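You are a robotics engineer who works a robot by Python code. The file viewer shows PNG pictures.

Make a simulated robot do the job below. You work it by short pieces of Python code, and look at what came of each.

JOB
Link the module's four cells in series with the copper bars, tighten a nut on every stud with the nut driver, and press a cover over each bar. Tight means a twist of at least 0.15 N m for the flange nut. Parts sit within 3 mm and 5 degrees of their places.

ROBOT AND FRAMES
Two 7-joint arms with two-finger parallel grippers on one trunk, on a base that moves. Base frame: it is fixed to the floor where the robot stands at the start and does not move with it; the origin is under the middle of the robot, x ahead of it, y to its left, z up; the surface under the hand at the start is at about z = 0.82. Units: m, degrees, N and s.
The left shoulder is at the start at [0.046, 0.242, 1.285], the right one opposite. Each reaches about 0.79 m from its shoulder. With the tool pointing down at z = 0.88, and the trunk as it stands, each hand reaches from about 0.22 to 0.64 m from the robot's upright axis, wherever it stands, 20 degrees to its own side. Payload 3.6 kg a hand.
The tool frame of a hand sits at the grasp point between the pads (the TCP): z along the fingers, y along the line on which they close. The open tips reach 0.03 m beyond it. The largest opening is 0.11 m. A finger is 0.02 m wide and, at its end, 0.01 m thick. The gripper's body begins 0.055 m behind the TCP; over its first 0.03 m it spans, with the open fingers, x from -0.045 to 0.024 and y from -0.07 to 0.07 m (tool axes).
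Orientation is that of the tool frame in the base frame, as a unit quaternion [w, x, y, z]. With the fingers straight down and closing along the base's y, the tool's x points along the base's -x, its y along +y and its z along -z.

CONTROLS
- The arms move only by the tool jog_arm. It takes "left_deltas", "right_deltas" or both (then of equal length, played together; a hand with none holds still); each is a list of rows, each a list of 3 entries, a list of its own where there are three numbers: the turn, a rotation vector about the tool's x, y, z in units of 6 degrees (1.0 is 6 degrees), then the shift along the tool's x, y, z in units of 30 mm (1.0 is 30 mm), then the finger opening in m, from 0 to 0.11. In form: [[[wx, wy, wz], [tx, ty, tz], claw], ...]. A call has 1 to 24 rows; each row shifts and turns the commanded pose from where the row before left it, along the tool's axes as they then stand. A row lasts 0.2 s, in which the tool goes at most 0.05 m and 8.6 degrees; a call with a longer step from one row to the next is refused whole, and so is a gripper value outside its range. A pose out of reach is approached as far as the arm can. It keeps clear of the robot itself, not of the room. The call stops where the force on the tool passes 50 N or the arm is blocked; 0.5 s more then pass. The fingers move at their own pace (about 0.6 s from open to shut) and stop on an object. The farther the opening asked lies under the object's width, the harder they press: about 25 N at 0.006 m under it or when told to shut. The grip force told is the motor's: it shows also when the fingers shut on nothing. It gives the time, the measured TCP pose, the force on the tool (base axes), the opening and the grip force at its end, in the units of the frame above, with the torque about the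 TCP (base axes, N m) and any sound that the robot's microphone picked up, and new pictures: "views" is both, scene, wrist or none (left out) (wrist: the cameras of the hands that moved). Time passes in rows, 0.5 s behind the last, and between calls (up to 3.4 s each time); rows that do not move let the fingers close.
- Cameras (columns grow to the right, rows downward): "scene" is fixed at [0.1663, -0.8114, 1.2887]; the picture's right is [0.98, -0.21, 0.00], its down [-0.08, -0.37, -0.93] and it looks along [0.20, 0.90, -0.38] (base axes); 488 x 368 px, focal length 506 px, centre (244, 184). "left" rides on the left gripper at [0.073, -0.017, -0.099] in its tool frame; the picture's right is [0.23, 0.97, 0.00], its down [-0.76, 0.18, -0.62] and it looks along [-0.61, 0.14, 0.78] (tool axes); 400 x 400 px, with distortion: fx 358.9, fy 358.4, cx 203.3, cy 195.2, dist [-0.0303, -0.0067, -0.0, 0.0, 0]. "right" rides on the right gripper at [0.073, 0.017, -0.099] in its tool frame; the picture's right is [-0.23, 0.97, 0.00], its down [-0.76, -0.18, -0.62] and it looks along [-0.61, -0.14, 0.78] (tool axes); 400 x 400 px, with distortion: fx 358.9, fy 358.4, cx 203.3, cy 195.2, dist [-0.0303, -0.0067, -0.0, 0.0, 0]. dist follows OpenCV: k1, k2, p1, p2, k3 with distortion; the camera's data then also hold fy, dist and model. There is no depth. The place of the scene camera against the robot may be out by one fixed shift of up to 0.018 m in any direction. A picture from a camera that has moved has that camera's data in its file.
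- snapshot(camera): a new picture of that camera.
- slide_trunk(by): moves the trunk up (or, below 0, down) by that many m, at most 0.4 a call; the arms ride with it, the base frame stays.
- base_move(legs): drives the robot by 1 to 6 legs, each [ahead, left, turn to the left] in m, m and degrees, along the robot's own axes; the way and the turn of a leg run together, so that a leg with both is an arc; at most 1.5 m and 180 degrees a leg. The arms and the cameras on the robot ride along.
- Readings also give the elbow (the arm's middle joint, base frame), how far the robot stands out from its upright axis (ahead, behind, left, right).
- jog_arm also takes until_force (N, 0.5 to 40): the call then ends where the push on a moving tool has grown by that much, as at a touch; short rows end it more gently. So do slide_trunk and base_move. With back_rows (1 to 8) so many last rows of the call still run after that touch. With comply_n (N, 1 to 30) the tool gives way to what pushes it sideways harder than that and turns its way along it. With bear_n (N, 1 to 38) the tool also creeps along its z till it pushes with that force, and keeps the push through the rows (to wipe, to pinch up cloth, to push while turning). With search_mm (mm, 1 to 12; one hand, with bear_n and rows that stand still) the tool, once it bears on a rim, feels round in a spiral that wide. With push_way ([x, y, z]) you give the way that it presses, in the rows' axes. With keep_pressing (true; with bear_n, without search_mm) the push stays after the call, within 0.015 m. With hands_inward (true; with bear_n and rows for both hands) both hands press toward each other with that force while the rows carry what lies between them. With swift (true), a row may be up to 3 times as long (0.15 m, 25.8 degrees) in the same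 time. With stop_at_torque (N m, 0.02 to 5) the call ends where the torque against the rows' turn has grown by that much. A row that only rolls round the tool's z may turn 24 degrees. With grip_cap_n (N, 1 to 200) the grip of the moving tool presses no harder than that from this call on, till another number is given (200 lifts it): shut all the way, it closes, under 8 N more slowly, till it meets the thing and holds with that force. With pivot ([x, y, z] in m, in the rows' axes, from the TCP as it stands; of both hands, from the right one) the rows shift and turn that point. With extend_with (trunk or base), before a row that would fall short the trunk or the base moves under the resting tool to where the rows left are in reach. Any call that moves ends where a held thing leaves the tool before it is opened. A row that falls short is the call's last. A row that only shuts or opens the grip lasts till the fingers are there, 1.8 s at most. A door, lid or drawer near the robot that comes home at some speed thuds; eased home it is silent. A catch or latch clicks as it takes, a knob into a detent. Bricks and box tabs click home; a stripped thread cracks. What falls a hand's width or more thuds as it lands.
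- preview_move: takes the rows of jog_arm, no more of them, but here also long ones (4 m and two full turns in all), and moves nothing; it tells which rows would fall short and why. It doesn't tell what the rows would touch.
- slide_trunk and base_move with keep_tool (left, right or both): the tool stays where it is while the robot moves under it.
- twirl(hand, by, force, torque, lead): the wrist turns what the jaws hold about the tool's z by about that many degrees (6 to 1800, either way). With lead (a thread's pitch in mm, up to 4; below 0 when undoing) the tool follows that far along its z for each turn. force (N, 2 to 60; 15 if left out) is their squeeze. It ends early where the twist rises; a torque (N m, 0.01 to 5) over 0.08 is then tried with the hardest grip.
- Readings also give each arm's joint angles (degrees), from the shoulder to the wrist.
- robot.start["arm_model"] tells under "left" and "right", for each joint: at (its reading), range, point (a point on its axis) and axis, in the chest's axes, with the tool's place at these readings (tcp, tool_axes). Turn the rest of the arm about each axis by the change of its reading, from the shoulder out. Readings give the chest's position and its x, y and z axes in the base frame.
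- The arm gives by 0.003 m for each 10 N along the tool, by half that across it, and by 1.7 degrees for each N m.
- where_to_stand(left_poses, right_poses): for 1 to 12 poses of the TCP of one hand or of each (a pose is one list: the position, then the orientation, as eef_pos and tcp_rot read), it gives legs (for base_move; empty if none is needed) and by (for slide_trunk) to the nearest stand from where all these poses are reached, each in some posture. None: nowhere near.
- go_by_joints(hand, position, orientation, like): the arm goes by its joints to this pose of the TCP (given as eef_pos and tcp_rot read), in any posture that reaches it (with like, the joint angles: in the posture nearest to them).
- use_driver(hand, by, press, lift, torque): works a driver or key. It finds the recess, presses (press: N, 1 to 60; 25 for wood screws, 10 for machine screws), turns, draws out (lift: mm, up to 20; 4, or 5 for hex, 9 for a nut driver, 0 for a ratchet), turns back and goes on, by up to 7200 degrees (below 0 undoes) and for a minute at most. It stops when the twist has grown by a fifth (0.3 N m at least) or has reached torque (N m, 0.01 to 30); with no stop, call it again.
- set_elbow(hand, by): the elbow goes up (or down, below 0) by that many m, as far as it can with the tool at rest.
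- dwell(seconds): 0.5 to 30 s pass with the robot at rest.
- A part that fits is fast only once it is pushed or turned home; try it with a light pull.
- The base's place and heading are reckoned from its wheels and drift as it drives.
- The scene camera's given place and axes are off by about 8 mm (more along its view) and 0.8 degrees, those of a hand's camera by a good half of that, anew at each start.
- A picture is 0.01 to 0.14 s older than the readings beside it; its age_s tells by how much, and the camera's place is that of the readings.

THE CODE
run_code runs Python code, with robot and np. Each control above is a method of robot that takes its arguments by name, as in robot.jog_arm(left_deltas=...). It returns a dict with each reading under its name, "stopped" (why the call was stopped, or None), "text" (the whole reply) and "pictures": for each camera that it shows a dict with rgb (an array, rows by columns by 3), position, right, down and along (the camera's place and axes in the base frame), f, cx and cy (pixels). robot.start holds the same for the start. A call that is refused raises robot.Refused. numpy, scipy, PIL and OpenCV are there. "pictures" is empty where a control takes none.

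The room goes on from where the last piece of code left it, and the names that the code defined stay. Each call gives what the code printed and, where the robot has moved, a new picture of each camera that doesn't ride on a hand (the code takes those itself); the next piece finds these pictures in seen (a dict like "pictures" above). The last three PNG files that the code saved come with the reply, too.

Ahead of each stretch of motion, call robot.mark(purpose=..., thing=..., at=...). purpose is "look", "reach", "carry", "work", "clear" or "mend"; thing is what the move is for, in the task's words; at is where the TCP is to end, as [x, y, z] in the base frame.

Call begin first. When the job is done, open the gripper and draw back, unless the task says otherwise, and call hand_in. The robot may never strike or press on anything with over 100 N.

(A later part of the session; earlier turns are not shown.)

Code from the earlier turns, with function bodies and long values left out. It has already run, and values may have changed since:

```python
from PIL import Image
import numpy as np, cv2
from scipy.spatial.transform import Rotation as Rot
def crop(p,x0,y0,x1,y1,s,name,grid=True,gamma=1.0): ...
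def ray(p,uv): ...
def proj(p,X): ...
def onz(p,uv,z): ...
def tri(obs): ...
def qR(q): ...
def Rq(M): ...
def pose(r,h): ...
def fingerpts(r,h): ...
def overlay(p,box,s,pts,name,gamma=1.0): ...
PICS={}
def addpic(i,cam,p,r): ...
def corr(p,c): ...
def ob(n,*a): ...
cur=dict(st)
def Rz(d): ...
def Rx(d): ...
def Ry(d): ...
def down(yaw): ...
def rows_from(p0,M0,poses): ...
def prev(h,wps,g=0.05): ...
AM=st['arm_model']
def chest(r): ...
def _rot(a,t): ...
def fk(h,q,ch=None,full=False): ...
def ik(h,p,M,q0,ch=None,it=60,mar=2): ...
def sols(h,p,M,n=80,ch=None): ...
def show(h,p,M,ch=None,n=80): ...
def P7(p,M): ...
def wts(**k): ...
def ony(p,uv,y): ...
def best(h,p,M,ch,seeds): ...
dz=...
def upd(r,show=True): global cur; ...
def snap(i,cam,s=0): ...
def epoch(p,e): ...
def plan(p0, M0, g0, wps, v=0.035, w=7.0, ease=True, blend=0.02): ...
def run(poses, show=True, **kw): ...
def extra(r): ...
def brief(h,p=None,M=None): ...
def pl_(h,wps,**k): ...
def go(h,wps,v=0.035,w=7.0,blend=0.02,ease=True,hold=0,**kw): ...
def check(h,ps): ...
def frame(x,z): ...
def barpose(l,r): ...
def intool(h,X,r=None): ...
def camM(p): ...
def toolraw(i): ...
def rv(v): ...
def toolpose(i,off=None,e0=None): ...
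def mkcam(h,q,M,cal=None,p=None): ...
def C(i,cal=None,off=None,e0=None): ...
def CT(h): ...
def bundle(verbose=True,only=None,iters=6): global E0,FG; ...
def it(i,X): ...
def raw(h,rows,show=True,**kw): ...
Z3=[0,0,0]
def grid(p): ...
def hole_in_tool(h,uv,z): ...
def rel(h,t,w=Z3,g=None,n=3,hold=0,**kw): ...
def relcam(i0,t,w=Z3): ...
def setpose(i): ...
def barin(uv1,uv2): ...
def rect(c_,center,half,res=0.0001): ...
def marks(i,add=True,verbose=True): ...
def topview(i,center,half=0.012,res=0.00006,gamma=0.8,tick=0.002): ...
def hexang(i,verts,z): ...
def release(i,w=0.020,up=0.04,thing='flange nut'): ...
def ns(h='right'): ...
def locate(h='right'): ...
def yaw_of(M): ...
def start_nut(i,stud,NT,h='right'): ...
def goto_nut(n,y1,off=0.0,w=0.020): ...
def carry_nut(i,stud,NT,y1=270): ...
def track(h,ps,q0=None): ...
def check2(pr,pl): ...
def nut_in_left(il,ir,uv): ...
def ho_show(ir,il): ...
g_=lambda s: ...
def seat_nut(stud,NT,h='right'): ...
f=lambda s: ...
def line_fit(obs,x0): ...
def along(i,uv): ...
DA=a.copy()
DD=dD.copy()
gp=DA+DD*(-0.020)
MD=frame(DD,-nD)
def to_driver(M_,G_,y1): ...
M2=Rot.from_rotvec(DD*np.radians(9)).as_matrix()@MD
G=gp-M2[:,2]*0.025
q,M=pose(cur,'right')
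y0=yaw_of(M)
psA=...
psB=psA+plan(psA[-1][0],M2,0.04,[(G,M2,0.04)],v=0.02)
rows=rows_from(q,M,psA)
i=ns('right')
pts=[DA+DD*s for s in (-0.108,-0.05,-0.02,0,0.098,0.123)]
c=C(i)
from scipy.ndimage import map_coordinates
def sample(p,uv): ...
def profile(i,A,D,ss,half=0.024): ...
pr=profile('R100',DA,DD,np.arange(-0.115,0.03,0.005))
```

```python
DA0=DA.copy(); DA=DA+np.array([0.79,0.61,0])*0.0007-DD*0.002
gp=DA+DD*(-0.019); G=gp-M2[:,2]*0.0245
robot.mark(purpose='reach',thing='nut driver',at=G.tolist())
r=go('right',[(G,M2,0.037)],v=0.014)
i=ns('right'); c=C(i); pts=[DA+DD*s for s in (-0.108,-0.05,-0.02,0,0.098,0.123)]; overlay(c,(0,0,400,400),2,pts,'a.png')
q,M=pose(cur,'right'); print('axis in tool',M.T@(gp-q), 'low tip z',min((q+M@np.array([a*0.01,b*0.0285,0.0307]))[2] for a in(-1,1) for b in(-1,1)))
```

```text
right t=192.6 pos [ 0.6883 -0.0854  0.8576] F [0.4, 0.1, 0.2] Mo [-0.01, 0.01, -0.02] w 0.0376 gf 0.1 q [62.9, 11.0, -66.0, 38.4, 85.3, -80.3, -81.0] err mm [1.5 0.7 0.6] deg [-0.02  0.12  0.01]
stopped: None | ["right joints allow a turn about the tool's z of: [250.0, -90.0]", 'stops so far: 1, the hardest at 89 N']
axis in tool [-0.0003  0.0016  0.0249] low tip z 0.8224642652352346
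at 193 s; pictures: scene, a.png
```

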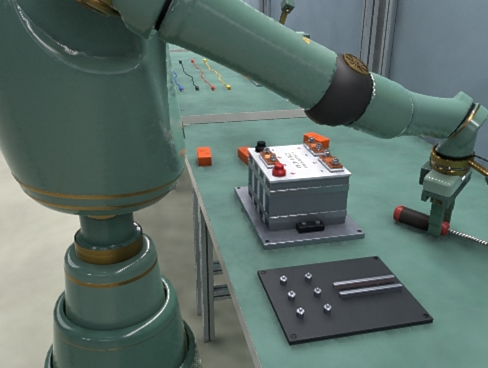

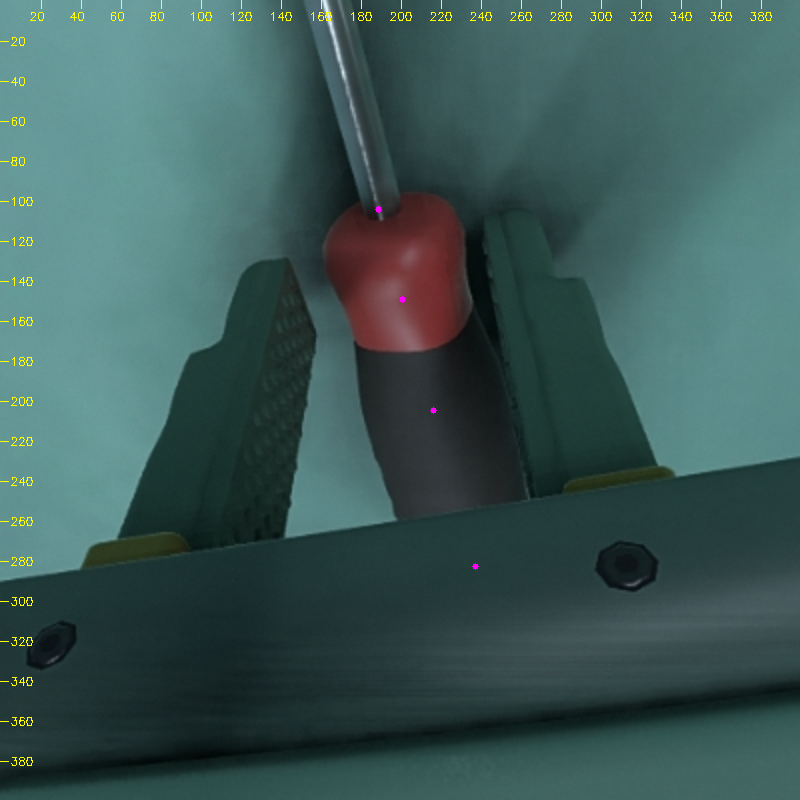

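```python
r=raw('right',[(Z3,Z3,0.0)],grip_cap_n=10)
r=raw('right',[(Z3,Z3,0.0)],grip_cap_n=200)
i=ns('right'); print(i); c=C(i); overlay(c,(0,0,400,400),2,pts,'a.png')
PICK=pose(cur,'right')
```

```text
right t=193.6 pos [ 0.6854 -0.0859  0.858 ] F [0.0, 1.1, -1.2] Mo [0.02, -0.04, 0.01] w 0.0278 gf 9.6 q [62.6, 11.4, -66.1, 39.5, 85.0, -80.2, -80.4]
stopped: None | ["right joints allow a turn about the tool's z of: [250.0, -90.0]", 'stops so far: 1, the hardest at 89 N']
right t=194.0 pos [ 0.6857 -0.0859  0.8581] F [-0.3, -0.2, 0.1] Mo [0.03, 0.07, 0.02] w 0.0272 gf 24.6 q [62.7, 11.2, -66.1, 39.1, 85.1, -80.2, -80.5]
stopped: None | ["right joints allow a turn about the tool's z of: [250.0, -90.0]", 'stops so far: 1, the hardest at 89 N']
R102
at 194 s; pictures: scene, a.png
```

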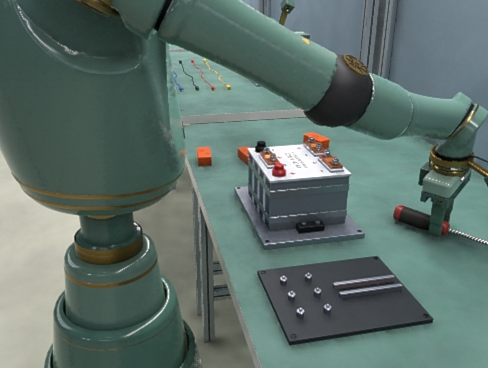

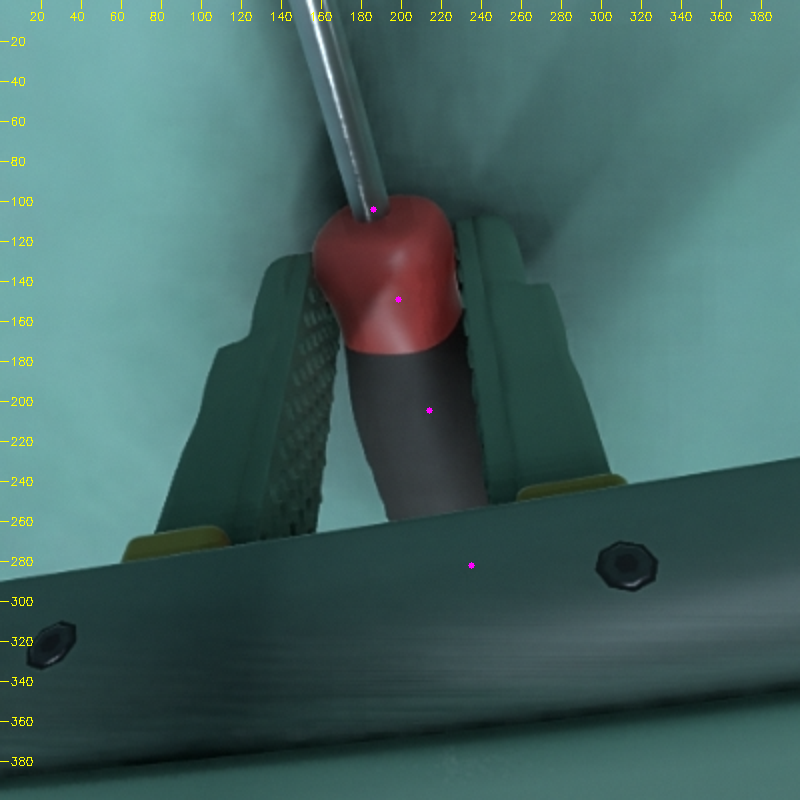

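```python
qP,MP=PICK
Ag=np.array([0,0,0.0245])  # axis point in right tool
for a in (20,30,45):
  for Hc in ([0.50,0.0,1.10],[0.47,0.02,1.12],[0.52,0.02,1.12]):
    Hc=np.array(Hc); MR=Rx(a)@down(90); PR=Hc-MR@Ag
    psR=pl_('right',[(qP+[0,0,0.06],MP,0.0),(PR,MR,0.0)],v=0.035,w=7,blend=0.03)
    print(a,Hc,'R',track('right',psR))
    d=MR[:,0]
    for yl in (90,150,180):
        ML=Rx(a-90)@down(yl); PL=Hc-d*0.052
        psL=pl_('left',[(PL-d*0.08,ML,0.05),(PL,ML,0.05)],w=8)
        t=track('left',psL)
        ps2=plan(PL,ML,0,[((0.505,0.0,1.17),down(yl),0)],w=8)
        print('    L',yl,t,track('left',ps2,t[0]))
print(AM['left']['range'])
```

```text
20 [0.5 0.  1.1] R (array([  80.,   36.,  -68.,  114.,  122., -105.,   18.]), 'maxstep', 11, 'margin', 30, 'err', 0)
    L 90 (array([  93.,   38., -107.,  111.,  -30.,   18.,  -82.]), 'maxstep', 11, 'margin', 29, 'err', 0) (array([ 145.,  -18., -139.,   82.,  -35.,   68.,  -57.]), 'maxstep', 11, 'margin', 5, 'err', 0)
    L 150 (array([  98.,   37., -114.,  111.,   -8.,   16.,  -41.]), 'maxstep', 11, 'margin', 28, 'err', 0) (array([ 147.,  -21., -142.,   82.,  -28.,   66.,   -1.]), 'maxstep', 10, 'margin', 2, 'err', 0)
    L 180 (array([ 101.,   36., -117.,  111.,    5.,   17.,  -22.]), 'maxstep', 10, 'margin', 24, 'err', 0) (array([ 147.,  -21., -142.,   82.,  -28.,   66.,   29.]), 'maxstep', 9, 'margin', 2, 'err', 0)
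20 [0.47 0.02 1.12] R (array([  83.,   34.,  -70.,  119.,  124., -105.,   26.]), 'maxstep', 11, 'margin', 25, 'err', 0)
    L 90 (array([  97.,   44., -108.,  120.,  -34.,   15.,  -75.]), 'maxstep', 14, 'margin', 21, 'err', 0) (array([ 143.,  -17., -137.,   82.,  -38.,   68.,  -55.]), 'maxstep', 11, 'margin', 6, 'err', 0)
    L 150 (array([ 102.,   43., -115.,  120.,  -12.,   14.,  -34.]), 'maxstep', 12, 'margin', 21, 'err', 0) (array([ 147.,  -21., -142.,   82.,  -28.,   66.,   -1.]), 'maxstep', 10, 'margin', 2, 'err', 0)
    L 180 (array([ 104.,   42., -118.,  120.,   -0.,   14.,  -15.]), 'maxstep', 10, 'margin', 21, 'err', 0) (array([ 147.,  -21., -142.,   82.,  -28.,   66.,   29.]), 'maxstep', 10, 'margin', 2, 'err', 0)
20 [0.52 0.02 1.12] R (array([  83.,   31.,  -69.,  107.,  125., -107.,   18.]), 'maxstep', 11, 'margin', 34, 'err', 0)
    L 90 (array([  94.,   41., -104.,  109.,  -32.,   25.,  -82.]), 'maxstep', 13, 'margin', 33, 'err', 0) (array([ 142.,  -16., -135.,   82.,  -41.,   69.,  -53.]), 'maxstep', 10, 'margin', 7, 'err', 0)
    L 150 (array([ 101.,   39., -113.,  109.,  -12.,   23.,  -38.]), 'maxstep', 12, 'margin', 31, 'err', 0) (array([ 147.,  -21., -142.,   82.,  -28.,   66.,   -1.]), 'maxstep', 9, 'margin', 2, 'err', 0)
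    L 180 (array([ 104.,   38., -118.,  109.,   -1.,   23.,  -18.]), 'maxstep', 10, 'margin', 24, 'err', 0) (array([ 147.,  -21., -142.,   82.,  -28.,   66.,   29.]), 'maxstep', 9, 'margin', 2, 'err', 0)
30 [0.5 0.  1.1] R (array([ 72.,  41., -62., 116., 119., -96.,   9.]), 'maxstep', 10, 'margin', 28, 'err', 0)
    L 90 (array([ 106.,   34., -115.,  112.,  -41.,   18.,  -62.]), 'maxstep', 15, 'margin', 28, 'err', 0) (array([ 141.,  -15., -133.,   82.,  -45.,   70.,  -52.]), 'maxstep', 10, 'margin', 8, 'err', 0)
    L 150 (array([ 112.,   31., -123.,  112.,  -14.,   15.,  -25.]), 'maxstep', 13, 'margin', 21, 'err', 0) (array([ 147.,  -21., -142.,   82.,  -28.,   66.,   -1.]), 'maxstep', 10, 'margin', 2, 'err', 0)
    L 180 (array([ 114.,   29., -126.,  112.,    1.,   15.,   -8.]), 'maxstep', 12, 'margin', 15, 'err', 0) (array([ 147.,  -21., -142.,   82.,  -28.,   66.,   29.]), 'maxstep', 10, 'margin', 2, 'err', 0)
30 [0.47 0.02 1.12] R (array([ 75.,  39., -63., 122., 120., -96.,  18.]), 'maxstep', 10, 'margin', 22, 'err', 0)
    L 90 (array([ 110.,   39., -117.,  121.,  -48.,   16.,  -53.]), 'maxstep', 17, 'margin', 20, 'err', 0) (array([ 139.,  -13., -131.,   82.,  -50.,   72.,  -49.]), 'maxstep', 10, 'margin', 10, 'err', 0)
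    L 150 (array([ 116.,   36., -124.,  121.,  -21.,   13.,  -16.]), 'maxstep', 14, 'margin', 20, 'err', 0) (array([ 147.,  -21., -142.,   82.,  -28.,   66.,   -1.]), 'maxstep', 10, 'margin', 2, 'err', 0)
    L 180 (array([ 119.,   35., -127.,  121.,   -5.,   12.,    0.]), 'maxstep', 13, 'margin', 14, 'err', 0) (array([ 147.,  -21., -142.,   82.,  -28.,   66.,   29.]), 'maxstep', 10, 'margin', 2, 'err', 0)
30 [0.52 0.02 1.12] R (array([ 76.,  36., -63., 110., 122., -98.,  10.]), 'maxstep', 10, 'margin', 34, 'err', 0)
    L 90 (array([ 105.,   37., -111.,  109.,  -43.,   26.,  -65.]), 'maxstep', 15, 'margin', 31, 'err', 0) (array([ 139.,  -13., -131.,   82.,  -50.,   72.,  -49.]), 'maxstep', 9, 'margin', 10, 'err', 0)
    L 150 (array([ 113.,   34., -121.,  109.,  -19.,   22.,  -23.]), 'maxstep', 13, 'margin', 23, 'err', 0) (array([ 147.,  -21., -142.,   82.,  -28.,   66.,   -1.]), 'maxstep', 9, 'margin', 2, 'err', 0)
    L 180 (array([ 116.,   32., -126.,  109.,   -6.,   22.,   -5.]), 'maxstep', 12, 'margin', 16, 'err', 0) (array([ 147.,  -21., -142.,   82.,  -28.,   66.,   29.]), 'maxstep', 9, 'margin', 2, 'err', 0)
45 [0.5 0.  1.1] R (array([ 60.,  46., -53., 117., 119., -83.,  -6.]), 'maxstep', 9, 'margin', 27, 'err', 0)
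    L 90 (array([ 119.,   24., -122.,  110.,  -53.,   25.,  -42.]), 'maxstep', 15, 'margin', 25, 'err', 0) (array([ 137.,  -11., -128.,   82.,  -55.,   73.,  -47.]), 'maxstep', 8, 'margin', 12, 'err', 0)
    L 150 (array([ 127.,   18., -132.,  110.,  -20.,   19.,   -7.]), 'maxstep', 17, 'margin', 13, 'err', 0) (array([ 147.,  -21., -142.,   82.,  -28.,   66.,   -1.]), 'maxstep', 9, 'margin', 2, 'err', 0)
    L 180 (array([ 131.,   15., -137.,  110.,    1.,   18.,    5.]), 'maxstep', 14, 'margin', 7, 'err', 0) (array([ 147.,  -21., -142.,   82.,  -28.,   66.,   29.]), 'maxstep', 9, 'margin', 2, 'err', 0)
45 [0.47 0.02 1.12] R (array([ 62.,  45., -54., 124., 116., -82.,   3.]), 'maxstep', 9, 'margin', 20, 'err', 0)
    L 90 (array([ 123.,   30., -121.,  119.,  -60.,   26.,  -34.]), 'maxstep', 16, 'margin', 22, 'err', 0) (array([ 135.,  -10., -125.,   82.,  -59.,   75.,  -45.]), 'maxstep', 8, 'margin', 13, 'err', 0)
    L 150 (array([ 132.,   24., -132.,  119.,  -27.,   18.,    2.]), 'maxstep', 18, 'margin', 14, 'err', 0) (array([ 145.,  -19., -139.,   82.,  -34.,   67.,    3.]), 'maxstep', 9, 'margin', 4, 'err', 0)
    L 180 (array([ 136.,   20., -136.,  119.,   -6.,   17.,   13.]), 'maxstep', 15, 'margin', 7, 'err', 0) (array([ 147.,  -21., -142.,   82.,  -28.,   66.,   29.]), 'maxstep', 9, 'margin', 2, 'err', 0)
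45 [0.52 0.02 1.12] R (array([ 65.,  41., -54., 112., 120., -85.,  -3.]), 'maxstep', 9, 'margin', 32, 'err', 0)
    L 90 (array([ 118.,   29., -117.,  107.,  -54.,   34.,  -48.]), 'maxstep', 15, 'margin', 30, 'err', 0) (array([ 136.,  -10., -126.,   82.,  -58.,   75.,  -46.]), 'maxstep', 7, 'margin', 13, 'err', 0)
    L 150 (array([ 127.,   23., -130.,  107.,  -27.,   27.,   -7.]), 'maxstep', 17, 'margin', 16, 'err', 0) (array([ 145.,  -19., -139.,   82.,  -34.,   67.,    2.]), 'maxstep', 8, 'margin', 4, 'err', 0)
    L 180 (array([ 132.,   19., -136.,  107.,   -8.,   26.,    8.]), 'maxstep', 14, 'margin', 8, 'err', 0) (array([ 147.,  -21., -142.,   82.,  -28.,   66.,   29.]), 'maxstep', 8, 'margin', 2, 'err', 0)
[[-66.0, 170.0], [-23.0, 147.0], [-147.0, 147.0], [2.0, 144.0], [-164.0, 164.0], [-164.0, 164.0], [-172.0, 172.0]]
at 194 s; pictures: none, as the robot has not moved
```

```python
print(cur['trunk travel left (down, up)'],cur['chest position'],cur['chest axes'],cur['stands out'])
for yl in (45,90,150):
    for P in ((0.505,-0.011,1.165),(0.399,0.031,1.165),(0.505,0.115,1.165)):
        ps=pl_('left',[((0.50,0.06,1.15),Rx(-55)@down(90),0.05),(P,down(yl),0.05)],w=8)
        print(yl,P,track('left',ps)); check('left',ps)
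```

```text
[-0.397, 0.366] [0.1169, 0.071, 1.283] [[0.9972, 0.002, -0.0751], [-0.002, 1.0, -0.0001], [0.0751, 0.0002, 0.9972]] [0.651, 0.322, 0.579, 0.351]
45 (0.505, -0.011, 1.165) (array([ 135.,  -12., -126.,   80.,  -57.,   75.,  -91.]), 'maxstep', 14, 'margin', 11, 'err', 0)
left 16 every row is in reach
45 (0.399, 0.031, 1.165) (array([ 147.,   -5., -122.,  110.,  -53.,   60.,  -72.]), 'maxstep', 14, 'margin', 18, 'err', 0)
left 16 every row is in reach
45 (0.505, 0.115, 1.165) (array([ 140.,    7., -132.,  101.,  -62.,   68.,  -91.]), 'maxstep', 14, 'margin', 15, 'err', 0)
left 16 every row is in reach
90 (0.505, -0.011, 1.165) (array([ 141.,  -17., -134.,   80.,  -43.,   70.,  -52.]), 'maxstep', 14, 'margin', 6, 'err', 0)
left 14 every row is in reach
90 (0.399, 0.031, 1.165) (array([ 155.,  -11., -129.,  110.,  -36.,   53.,  -38.]), 'maxstep', 14, 'margin', 12, 'err', 0)
left 14 every row is in reach
90 (0.505, 0.115, 1.165) (array([ 146.,    1., -140.,  102.,  -47.,   61.,  -53.]), 'maxstep', 14, 'margin', 7, 'err', 0)
left 14 every row is in reach
150 (0.505, -0.011, 1.165) (array([ 147.,  -21., -145.,   83.,  -21.,   64.,   -5.]), 'maxstep', 14, 'margin', 2, 'err', np.float64(0.0179))
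left 17 every row is in reach
150 (0.399, 0.031, 1.165) (array([ 167.,  -21., -137.,  110.,   -9.,   50.,    1.]), 'maxstep', 14, 'margin', 2, 'err', 0)
left 17 every row is in reach
150 (0.505, 0.115, 1.165) (array([ 149.,   -3., -145.,  102.,  -38.,   58.,    1.]), 'maxstep', 14, 'margin', 2, 'err', 0)
left 17 every row is in reach
at 194 s; pictures: scene
```

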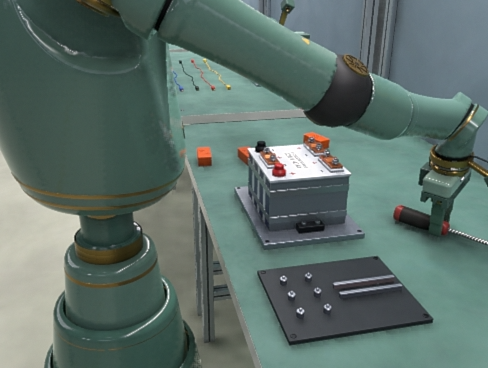

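```python
robot.mark(purpose='carry',thing='nut driver',at=(qP+[0,0,0.12]).tolist())
r=upd(robot.slide_trunk(by=0.12),False); brief('right'); brief('left'); extra(r)
print(cur['chest position'],cur['chest axes'],cur['stands out'])
i=ns('right'); print(i); q,M=pose(cur,'right')
pts_t=[MP.T@(DA+DD*s-qP) for s in (-0.108,-0.05,-0.02,0,0.03,0.05)]
overlay(C(i),(0,0,400,400),2,[q+M@x for x in pts_t],'a.png')
```

```text
right t=196.0 pos [ 0.6892 -0.0857  0.9779] F [-0.9, 0.0, -2.4] Mo [0.0, 0.06, 0.0] w 0.0272 gf 24.1 q [62.0, -1.8, -34.3, 14.7, 58.8, -78.5, -96.8]
left t=196.0 pos [0.4998 0.2391 1.23  ] F [0.0, 0.2, 0.2] Mo [0.0, 0.03, 0.01] w 0.0503 gf 0.1 q [37.4, 57.1, -49.4, 98.8, -43.8, 67.7, -112.5]
stopped: None | ['stops so far: 1, the hardest at 89 N']
[0.0991, 0.0705, 1.4039] [[0.9997, 0.002, -0.0236], [-0.002, 1.0, -0.0002], [0.0236, 0.0002, 0.9997]] [0.652, 0.322, 0.568, 0.303]
R103
at 196 s; pictures: scene, a.png
```

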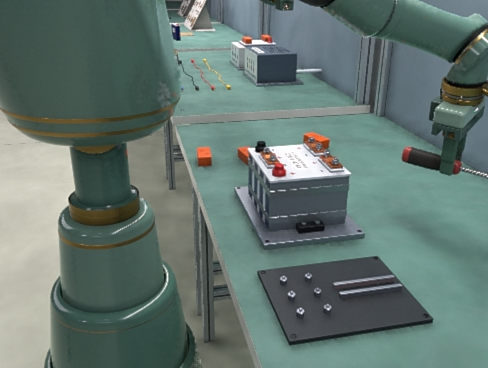

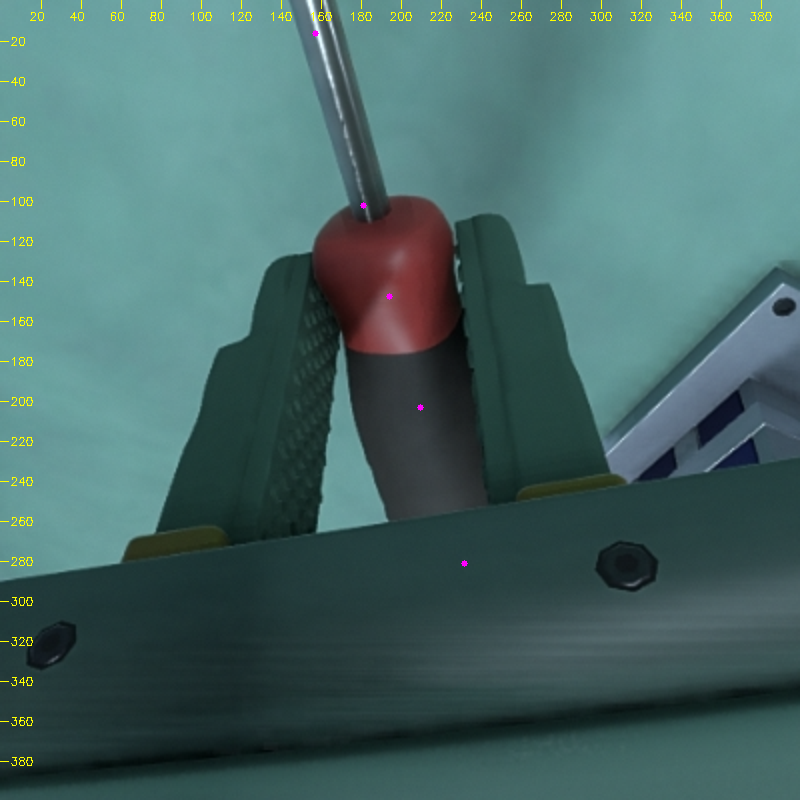

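```python
a=35; Hc=np.array([0.49,0.02,1.17]); MR=Rx(a)@down(90); PR=Hc-MR@Ag
q,M=pose(cur,'right')
psR=pl_('right',[(PR,MR,0.0)],v=0.03,w=6)
d=MR[:,0]; ML=Rx(a-90)@down(180); PL=Hc-d*0.054
psL=pl_('left',[(PL-d*0.085,ML,0.055)],w=8)
print(PR,PL,PL-d*0.085,len(psR),len(psL))
print(track('right',psR),track('left',psL))
check2(psR,psL)
t=track('left',psL)
ps2=plan(PL-d*0.085,ML,0,[(PL,ML,0),((0.505,0.0,1.17),down(180),0)],w=8); print(track('left',ps2,t[0]))
# clearance between butt and left fingertips on the way
n=max(len(psR),len(psL)); A_=psR+[psR[-1]]*(n-len(psR)); B_=psL+[psL[-1]]*(n-len(psL))
print([round(float(np.linalg.norm((x[0]+x[1]@np.array([-0.09,0,0.0245]))-(y[0]+y[1]@np.array([0,0,0.03])))),3) for x,y in zip(A_,B_)])
```

```text
[0.49   0.0059 1.1901] [0.49   0.0642 1.201 ] [0.49   0.1339 1.2497] 12 14
(array([  36.,   16.,  -26.,  113.,  113., -134.,   15.]), 'maxstep', 17, 'margin', 13, 'err', 0) (array([ 86.,  50., -92., 114., -73.,  46.,  34.]), 'maxstep', 13, 'margin', 27, 'err', 0)
every row is in reach
(array([ 107.,   -6., -118.,   79.,  -89.,   77.,   55.]), 'maxstep', 9, 'margin', 17, 'err', 0)
[0.358, 0.323, 0.289, 0.256, 0.222, 0.19, 0.158, 0.126, 0.096, 0.067, 0.041, 0.028, 0.021, 0.019]
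at 196 s; pictures: scene
```

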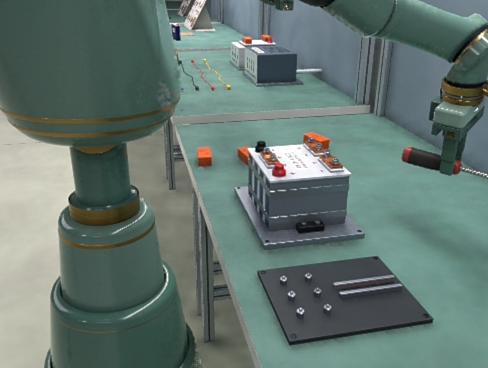

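```python
psL=pl_('left',[(PL-d*0.092,ML,0.055)],w=8)
robot.mark(purpose='carry',thing='nut driver',at=PR.tolist())
r=run({'right':psR,'left':psL})
iR=ns('right'); iL=ns('left'); print(iR,iL)
q,M=pose(cur,'right'); pts_t=[np.array([0.019+s,0,0.0245]) for s in (-0.108,-0.08,-0.05,-0.02,0,0.05,0.098,0.123)]
W=[q+M@x for x in pts_t]
overlay(C(iL),(0,0,400,400),2,W,'a.png'); overlay(C(iR),(0,0,400,400),2,W[:6],'b.png')
```

```text
right t=199.6 pos [0.4899 0.0049 1.1899] F [0.5, -0.1, -1.4] Mo [0.02, 0.0, -0.02] w 0.0272 gf 23.4 q [37.1, 18.8, -29.3, 112.6, 112.4, -128.4, 13.4] err mm [-0.1 -1.  -0.2] deg [-0.05  0.03  0.18]
left t=199.6 pos [0.4896 0.1403 1.2561] F [0.3, 0.7, -0.8] Mo [0.03, 0.0, -0.01] w 0.0597 gf 0.2 q [84.8, 51.6, -89.2, 114.4, -73.8, 48.4, 33.7] err mm [-0.4  0.7  2.4] deg [ 0.33 -0.05 -0.1 ]
stopped: None | ["left joints allow a turn about the tool's z of: [200.0, -200.0]", "right joints allow a turn about the tool's z of: [170.0, -200.0]", 'stops so far: 1, the hardest at 89 N']
R104 L105
at 200 s; pictures: scene, a.png, b.png
```

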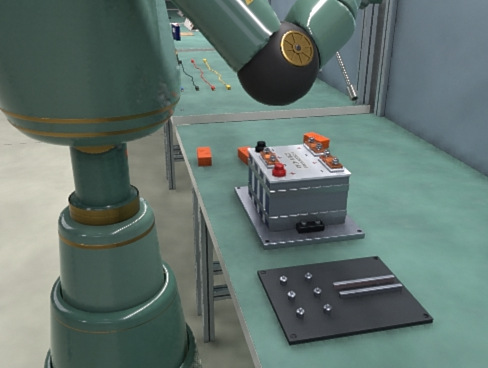

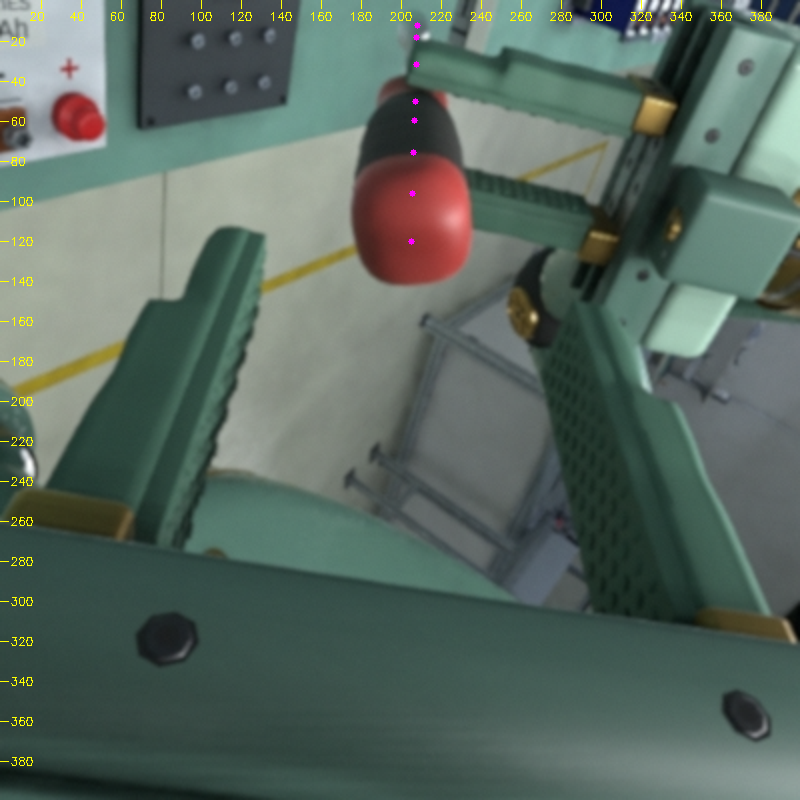

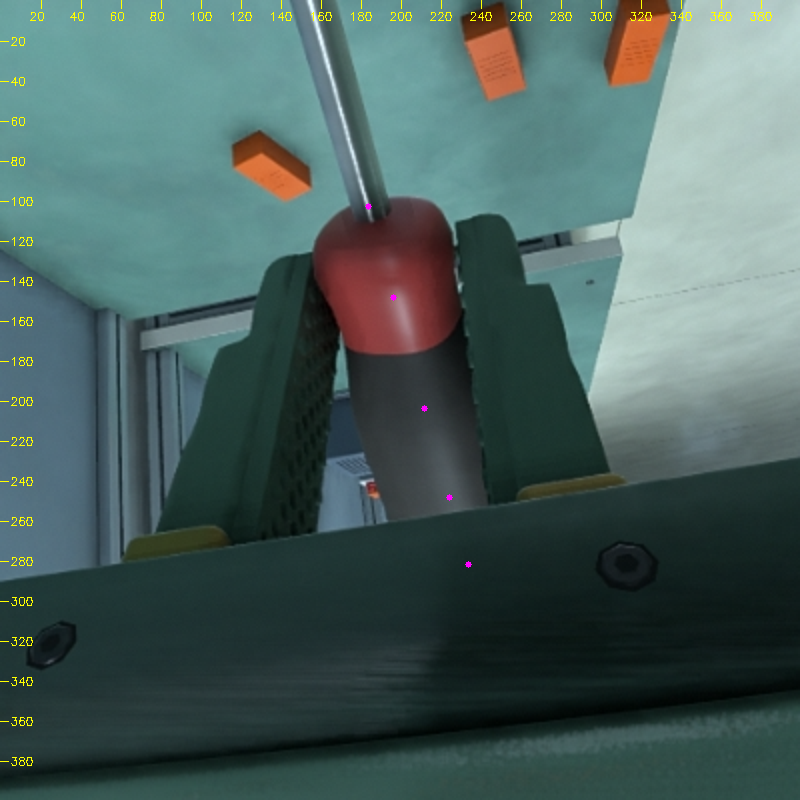

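```python
snap('S10','scene')
overlay(C(iL),(150,0,270,150),6,W,'a.png',gamma=0.8)
overlay(C('S10'),(315,30,385,110),10,W,'b.png',gamma=0.8)
overlay(C(iR),(130,0,250,130),7,[q+M@np.array([0.019+s,0,0.0245]) for s in (0,0.01,0.02,0.03,0.035)],'c.png',gamma=0.8)
```

```text
at 200 s; pictures: a.png, b.png, c.png
```

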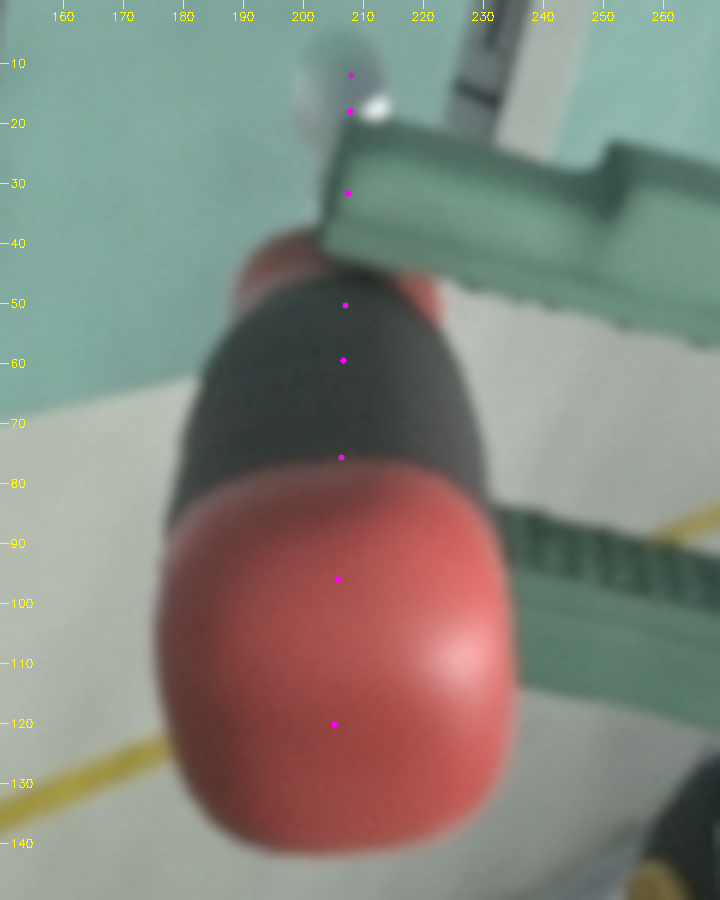

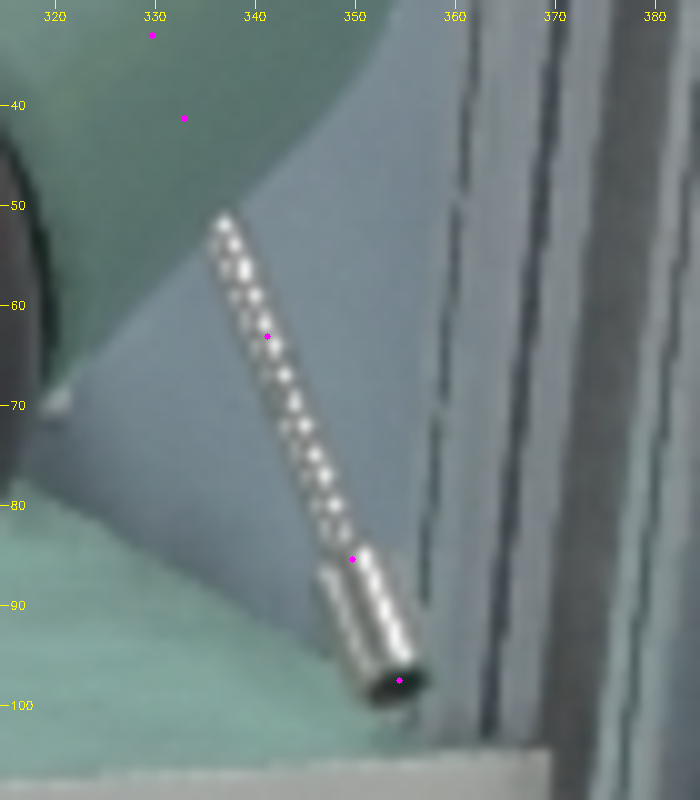

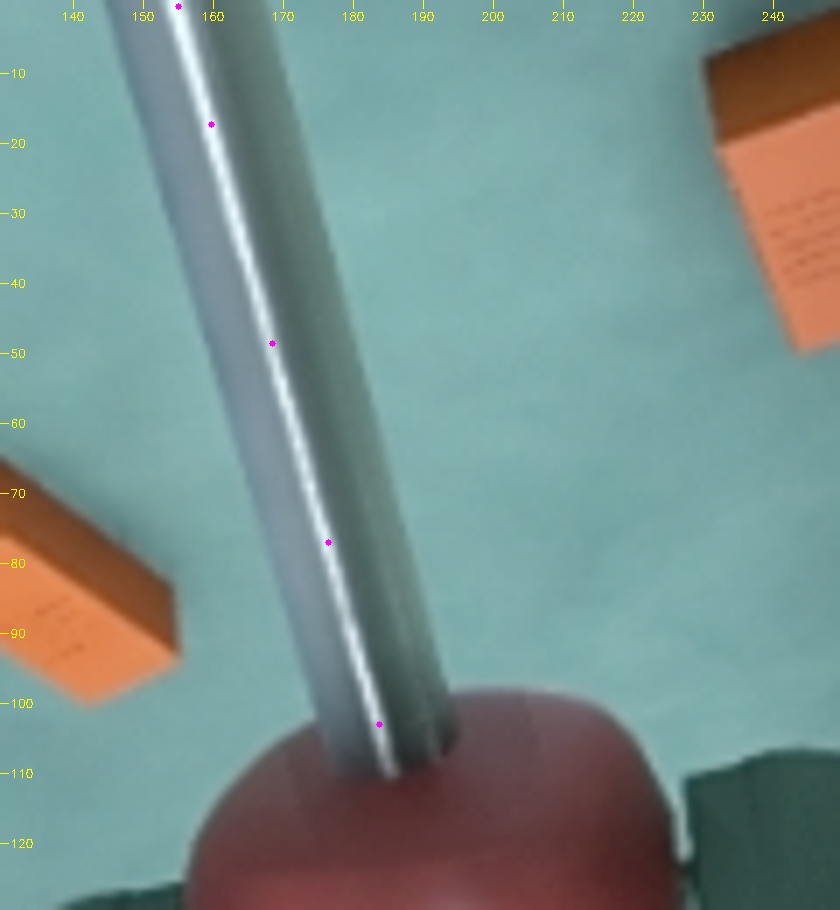

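```python
from scipy.optimize import least_squares
p=PICS[iL][1]; c=C(iL); rgb=p['rgb'].astype(float)
red=((rgb[...,0]-rgb[...,1])/(rgb.sum(2)+1)); m=(red>0.075).astype(np.uint8); m[:70]=0; m[150:]=0; m[:,:165]=0; m[:,245:]=0
cs,_=cv2.findContours(cv2.resize(((cv2.resize(red,None,fx=4,fy=4)>0.075)&(cv2.resize(cv2.dilate(m,np.ones((5,5))),None,fx=4,fy=4)>0)).astype(np.uint8),None,fx=1,fy=1),cv2.RETR_EXTERNAL,cv2.CHAIN_APPROX_NONE)
ct=max(cs,key=len)[:,0,:]; ct=(ct+0.5)/4-0.5; ct=ct[::6]
qL,MLc=pose(cur,'left'); qR,MRc=pose(cur,'right')
# back-project on plane s=-0.095, in right tool y,z
def bp(uv,s):
    o,dd=ray(c,uv); o=MRc.T@(o-qR); dd=MRc.T@dd; X=o+dd*((0.019+s-o[0])/dd[0]); return X[1:]
top=np.array([bp(u,-0.092) for u in ct if u[1]<100]); bot=np.array([bp(u,-0.101) for u in ct if u[1]>=100])
import matplotlib; matplotlib.use('Agg'); import matplotlib.pyplot as plt
plt.figure(figsize=(6,6)); plt.plot(top[:,1]*1e3,top[:,0]*1e3,'.'); plt.plot(bot[:,1]*1e3,bot[:,0]*1e3,'.'); plt.axis('equal'); plt.grid(); plt.xlabel('right z'); plt.ylabel('right y'); plt.savefig('a.png'); plt.close()
```

```text
Traceback (most recent call last):
  File "code117", line 11, in <module>
    import matplotlib; matplotlib.use('Agg'); import matplotlib.pyplot as plt
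    ^^^^^^^^^^^^^^^^^
ModuleNotFoundError: No module named 'matplotlib'
at 200 s; pictures: none, as the robot has not moved
```

```python
im=np.full((600,600,3),255,np.uint8)
for k in range(-20,21,5):
    cv2.line(im,(300+k*14,0),(300+k*14,599),(200,200,200),1); cv2.line(im,(0,300+k*14),(599,300+k*14),(200,200,200),1)
for S_,col in ((top,(255,0,0)),(bot,(0,0,255))):
    for y,z in S_: cv2.circle(im,(int(300-(z-0.0245)*14000),int(300+y*14000)),2,col,-1)
Image.fromarray(im).save('a.png')
P_=np.vstack([top,bot])
def res(x):
    u=(P_-x[:2])@np.array([[np.cos(x[2]),-np.sin(x[2])],[np.sin(x[2]),np.cos(x[2])]])
    return ((np.abs(u[:,0]/x[3])**x[5]+np.abs(u[:,1]/x[4])**x[5])**(1/x[5])-1)*15
s_=least_squares(res,[0,0.0245,0.1,0.015,0.015,2.6],x_scale=[1e-3,1e-3,.1,1e-3,1e-3,.3]); print(s_.x,np.degrees(s_.x[2]),np.std(s_.fun))
```

```text
[ 0.0002  0.024  -0.334   0.0157  0.0145  2.7153] -19.13425915146576 0.12206435530996998
at 200 s; pictures: a.png
```

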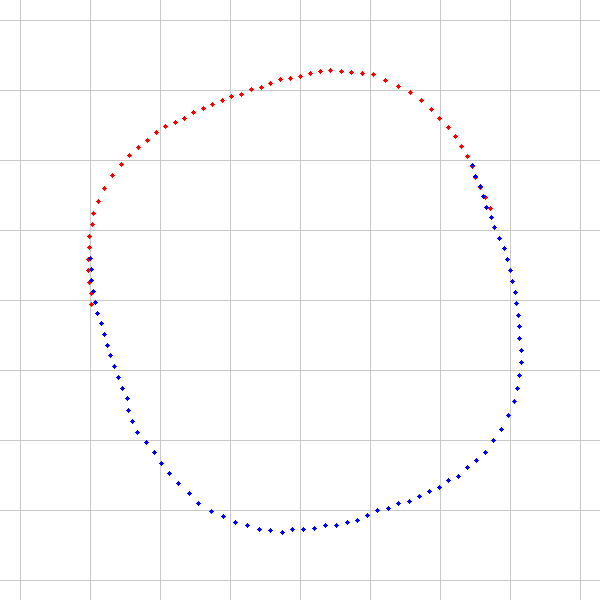

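```python
def axp(s): 
    qR,MRc=pose(cur,'right'); return qR+MRc@np.array([0.019+s,0.0001,0.024+(s+0.095)*0.0095])
dz=axp(0.1)-axp(0); dz/=np.linalg.norm(dz)
ML2=frame((Rx(a-90)@down(199))[:,0],dz); PL2=axp(-0.073)
psL=pl_('left',[(axp(-0.135),ML2,0.046),(PL2,ML2,0.046)],v=0.02,w=8)
check('left',psL)
robot.mark(purpose='reach',thing='nut driver',at=PL2.tolist())
r=run({'left':psL})
iL=ns('left'); iR=ns('right'); print(iL,iR)
W=[axp(s) for s in (-0.108,-0.08,-0.05,-0.02,0,0.05,0.098,0.123)]
overlay(C(iL),(0,0,400,400),2,W,'a.png'); overlay(C(iR),(0,0,400,400),2,W[:6],'b.png')
qL,MLc=pose(cur,'left'); print([np.round(MLc.T@(axp(s)-qL)*1000,1) for s in (-0.1,-0.05,0.123)])
```

```text
Traceback (most recent call last):
  File "code119", line 3, in <module>
    dz=axp(0.1)-axp(0); dz/=np.linalg.norm(dz)
       ~~~^^^^^
  File "code119", line 2, in axp
    qR,MRc=pose(cur,'right'); return qR+MRc@np.array([0.019+s,0.0001,0.024+(s+0.095)*0.0095])
           ~~~~^^^^^^^^^^^^^
  File "code4", line 6, in pose
    def pose(r,h): return np.array(r[h+'_eef_pos'],float),qR(r[h+'_tcp_rot'])
                                                          ~~^^^^^^^^^^^^^^^^^
TypeError: 'numpy.ndarray' object is not callable
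at 200 s; pictures: none, as the robot has not moved
```

```python
def qR(q): return Rot.from_quat([q[1],q[2],q[3],q[0]]).as_matrix()
import types,dis
def gl(co):
    s={i.argval for i in dis.get_instructions(co) if i.opname=='LOAD_GLOBAL'}
    for k in co.co_consts:
        if isinstance(k,types.CodeType): s|=gl(k)
    return s
used={}
for k,v in list(globals().items()):
    if isinstance(v,types.FunctionType):
        for n_ in gl(v.__code__):
            if n_ in globals() and not isinstance(globals()[n_],(types.FunctionType,types.ModuleType)): used.setdefault(n_,[]).append(k)
print({k:(type(globals()[k]).__name__,v[:4]) for k,v in used.items()})
print(pose(cur,'right'))
```

```text
{'Rot': ('type', ['qR', 'Rq', 'corr', 'Rz']), 'PICS': ('dict', ['addpic', 'C', 'bundle', 'snap']), 'CAL': ('dict', ['C', 'bundle', 'mkcam']), 'OBS': ('dict', ['ob', 'bundle']), 'PTS': ('dict', ['bundle', 'marks', 'carry_nut', 'seat_nut']), 'E0': ('ndarray', ['bundle', 'toolpose']), 'FOBS': ('list', ['bundle']), 'OFF': ('dict', ['bundle', 'toolpose']), 'SIG': ('dict', ['bundle']), 'FG': ('ndarray', ['bundle']), 'EXTRA': ('list', ['bundle']), 'D0': ('ndarray', ['down']), 'cur': ('dict', ['prev', 'fk', 'upd', 'snap']), 'robot': ('Robot', ['prev', 'wts', 'snap', 'run']), 'AM': ('dict', ['fk', 'ik', 'sols', 'show']), 'rng': ('Generator', ['sols']), 'LOG': ('list', ['upd']), 'Slerp': ('type', ['plan']), 'GR': ('dict', ['run', 'pl_', 'raw', 'rel']), 'STD': ('tuple', ['extra']), 'MOUNT': ('dict', ['toolraw', 'mkcam']), 'TR': ('dict', ['toolpose']), 'Z3': ('list', ['rel', 'seat_nut', 'start_nut']), 'MARKS': ('list', ['marks']), 'NP': ('list', ['ns']), 'LM': ('list', ['seat_nut', 'start_nut']), 'ang': ('list', ['start_nut']), 'NF': ('ndarray', ['nut_in_left', 'ho_show']), 'dD': ('ndarray', ['along']),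 'a': ('int', ['along']), 'c': ('dict', ['bp']), 'MRc': ('ndarray', ['bp']), 'P_': ('ndarray', ['res'])}
(array([0.4899, 0.0049, 1.1899]), array([[ 0.0023, -1.    , -0.0022],
       [-0.8197, -0.0031,  0.5729],
       [-0.5729,  0.0005, -0.8197]]))
at 200 s; pictures: none, as the robot has not moved
```

```python
def axp(s): 
    q_,M_=pose(cur,'right'); return q_+M_@np.array([0.019+s,0.0001,0.024+(s+0.095)*0.0095])
dz=axp(0.1)-axp(0); dz/=np.linalg.norm(dz)
ML2=frame((Rx(35-90)@down(199))[:,0],dz); PL2=axp(-0.073)
psL=pl_('left',[(axp(-0.135),ML2,0.046),(PL2,ML2,0.046)],v=0.02,w=8)
check('left',psL)
robot.mark(purpose='reach',thing='nut driver',at=PL2.tolist())
r=run({'left':psL})
iL=ns('left'); iR=ns('right'); print(iL,iR)
W=[axp(s) for s in (-0.108,-0.08,-0.05,-0.02,0,0.05,0.098,0.123)]
overlay(C(iL),(0,0,400,400),2,W,'a.png'); overlay(C(iR),(0,0,400,400),2,W[:6],'b.png')
q_l,M_l=pose(cur,'left'); print([np.round(M_l.T@(axp(s)-q_l)*1000,1) for s in (-0.1,-0.05,0.123)])
```

```text
left 7 every row is in reach
left t=201.9 pos [0.4895 0.0627 1.1996] F [0.6, 0.0, 0.4] Mo [0.06, -0.01, 0.0] w 0.0498 gf 0.2 q [81.8, 38.0, -96.0, 109.5, -82.0, 35.8, 64.9] err mm [-0.1 -0.3 -1.4] deg [-0.44  0.09 -0.04]
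stopped: None | ["left joints allow a turn about the tool's z of: [230.0, -210.0]", 'stops so far: 1, the hardest at 89 N']
L106 R107
[array([ -0.3,   1.1, -28.2]), array([-0.1,  0.7, 21.9]), array([  0.6,  -0.4, 194.9])]
at 202 s; pictures: scene, a.png, b.png
```

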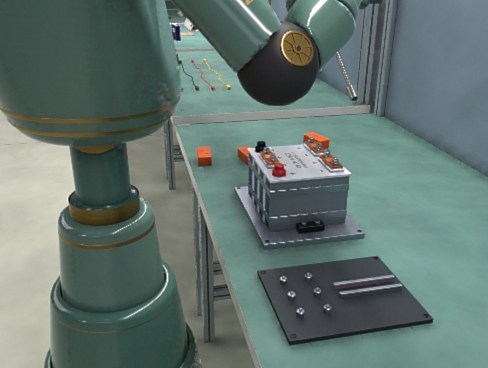

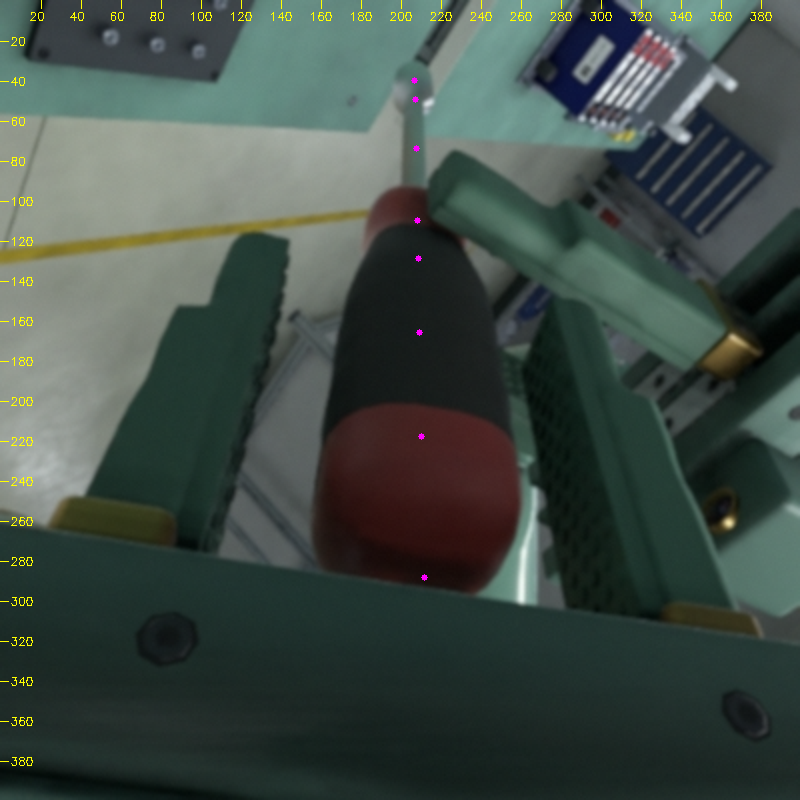

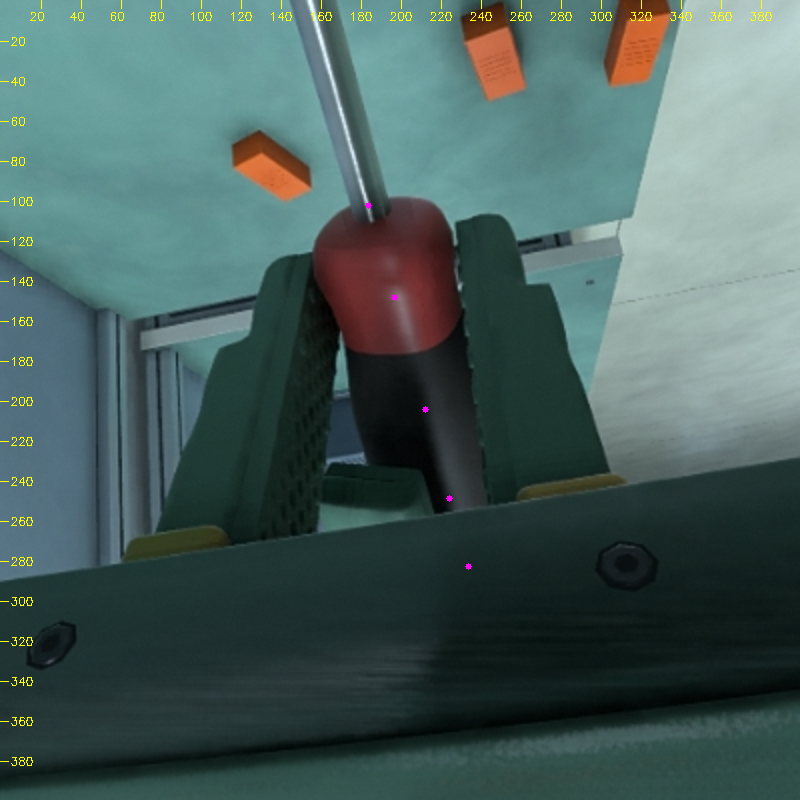

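```python
HO_R=pose(cur,'right')
r=raw('left',[(Z3,Z3,0.0)],grip_cap_n=7); brief('right')
r=raw('left',[(Z3,Z3,0.0)],grip_cap_n=200); brief('right')
HO_L=pose(cur,'left'); HO_R=pose(cur,'right')
iL=ns('left'); print(iL)
overlay(C(iL),(0,0,400,400),2,[axp(s) for s in (-0.108,-0.08,-0.05,-0.02,0,0.05,0.098,0.123)],'a.png')
```

```text
left t=203.7 pos [0.49   0.0625 1.1997] F [1.0, 0.3, 0.9] Mo [0.0, -0.01, 0.02] w 0.0299 gf 5.6 q [81.7, 38.0, -95.9, 109.4, -81.9, 35.9, 64.8]
stopped: None | ["left joints allow a turn about the tool's z of: [230.0, -210.0]", 'stops so far: 1, the hardest at 89 N']
right t=203.7 pos [0.4897 0.005  1.1896] F [-0.2, -0.7, -1.8] Mo [-0.04, 0.0, 0.02] w 0.0272 gf 23.5 q [37.1, 18.8, -29.4, 112.7, 112.4, -128.4, 13.4]
left t=204.4 pos [0.4897 0.0629 1.1996] F [0.8, -0.5, 1.9] Mo [-0.04, 0.0, 0.04] w 0.0296 gf 24.6 q [81.9, 38.0, -96.0, 109.5, -82.2, 35.7, 65.3]
stopped: None | ["left joints allow a turn about the tool's z of: [230.0, -210.0]", 'stops so far: 1, the hardest at 89 N']
right t=204.4 pos [0.4896 0.0054 1.1895] F [-1.0, 0.8, -2.2] Mo [-0.06, -0.05, 0.05] w 0.0272 gf 23.9 q [37.1, 18.8, -29.5, 112.6, 112.4, -128.5, 13.4]
L108
at 204 s; pictures: scene, a.png
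```

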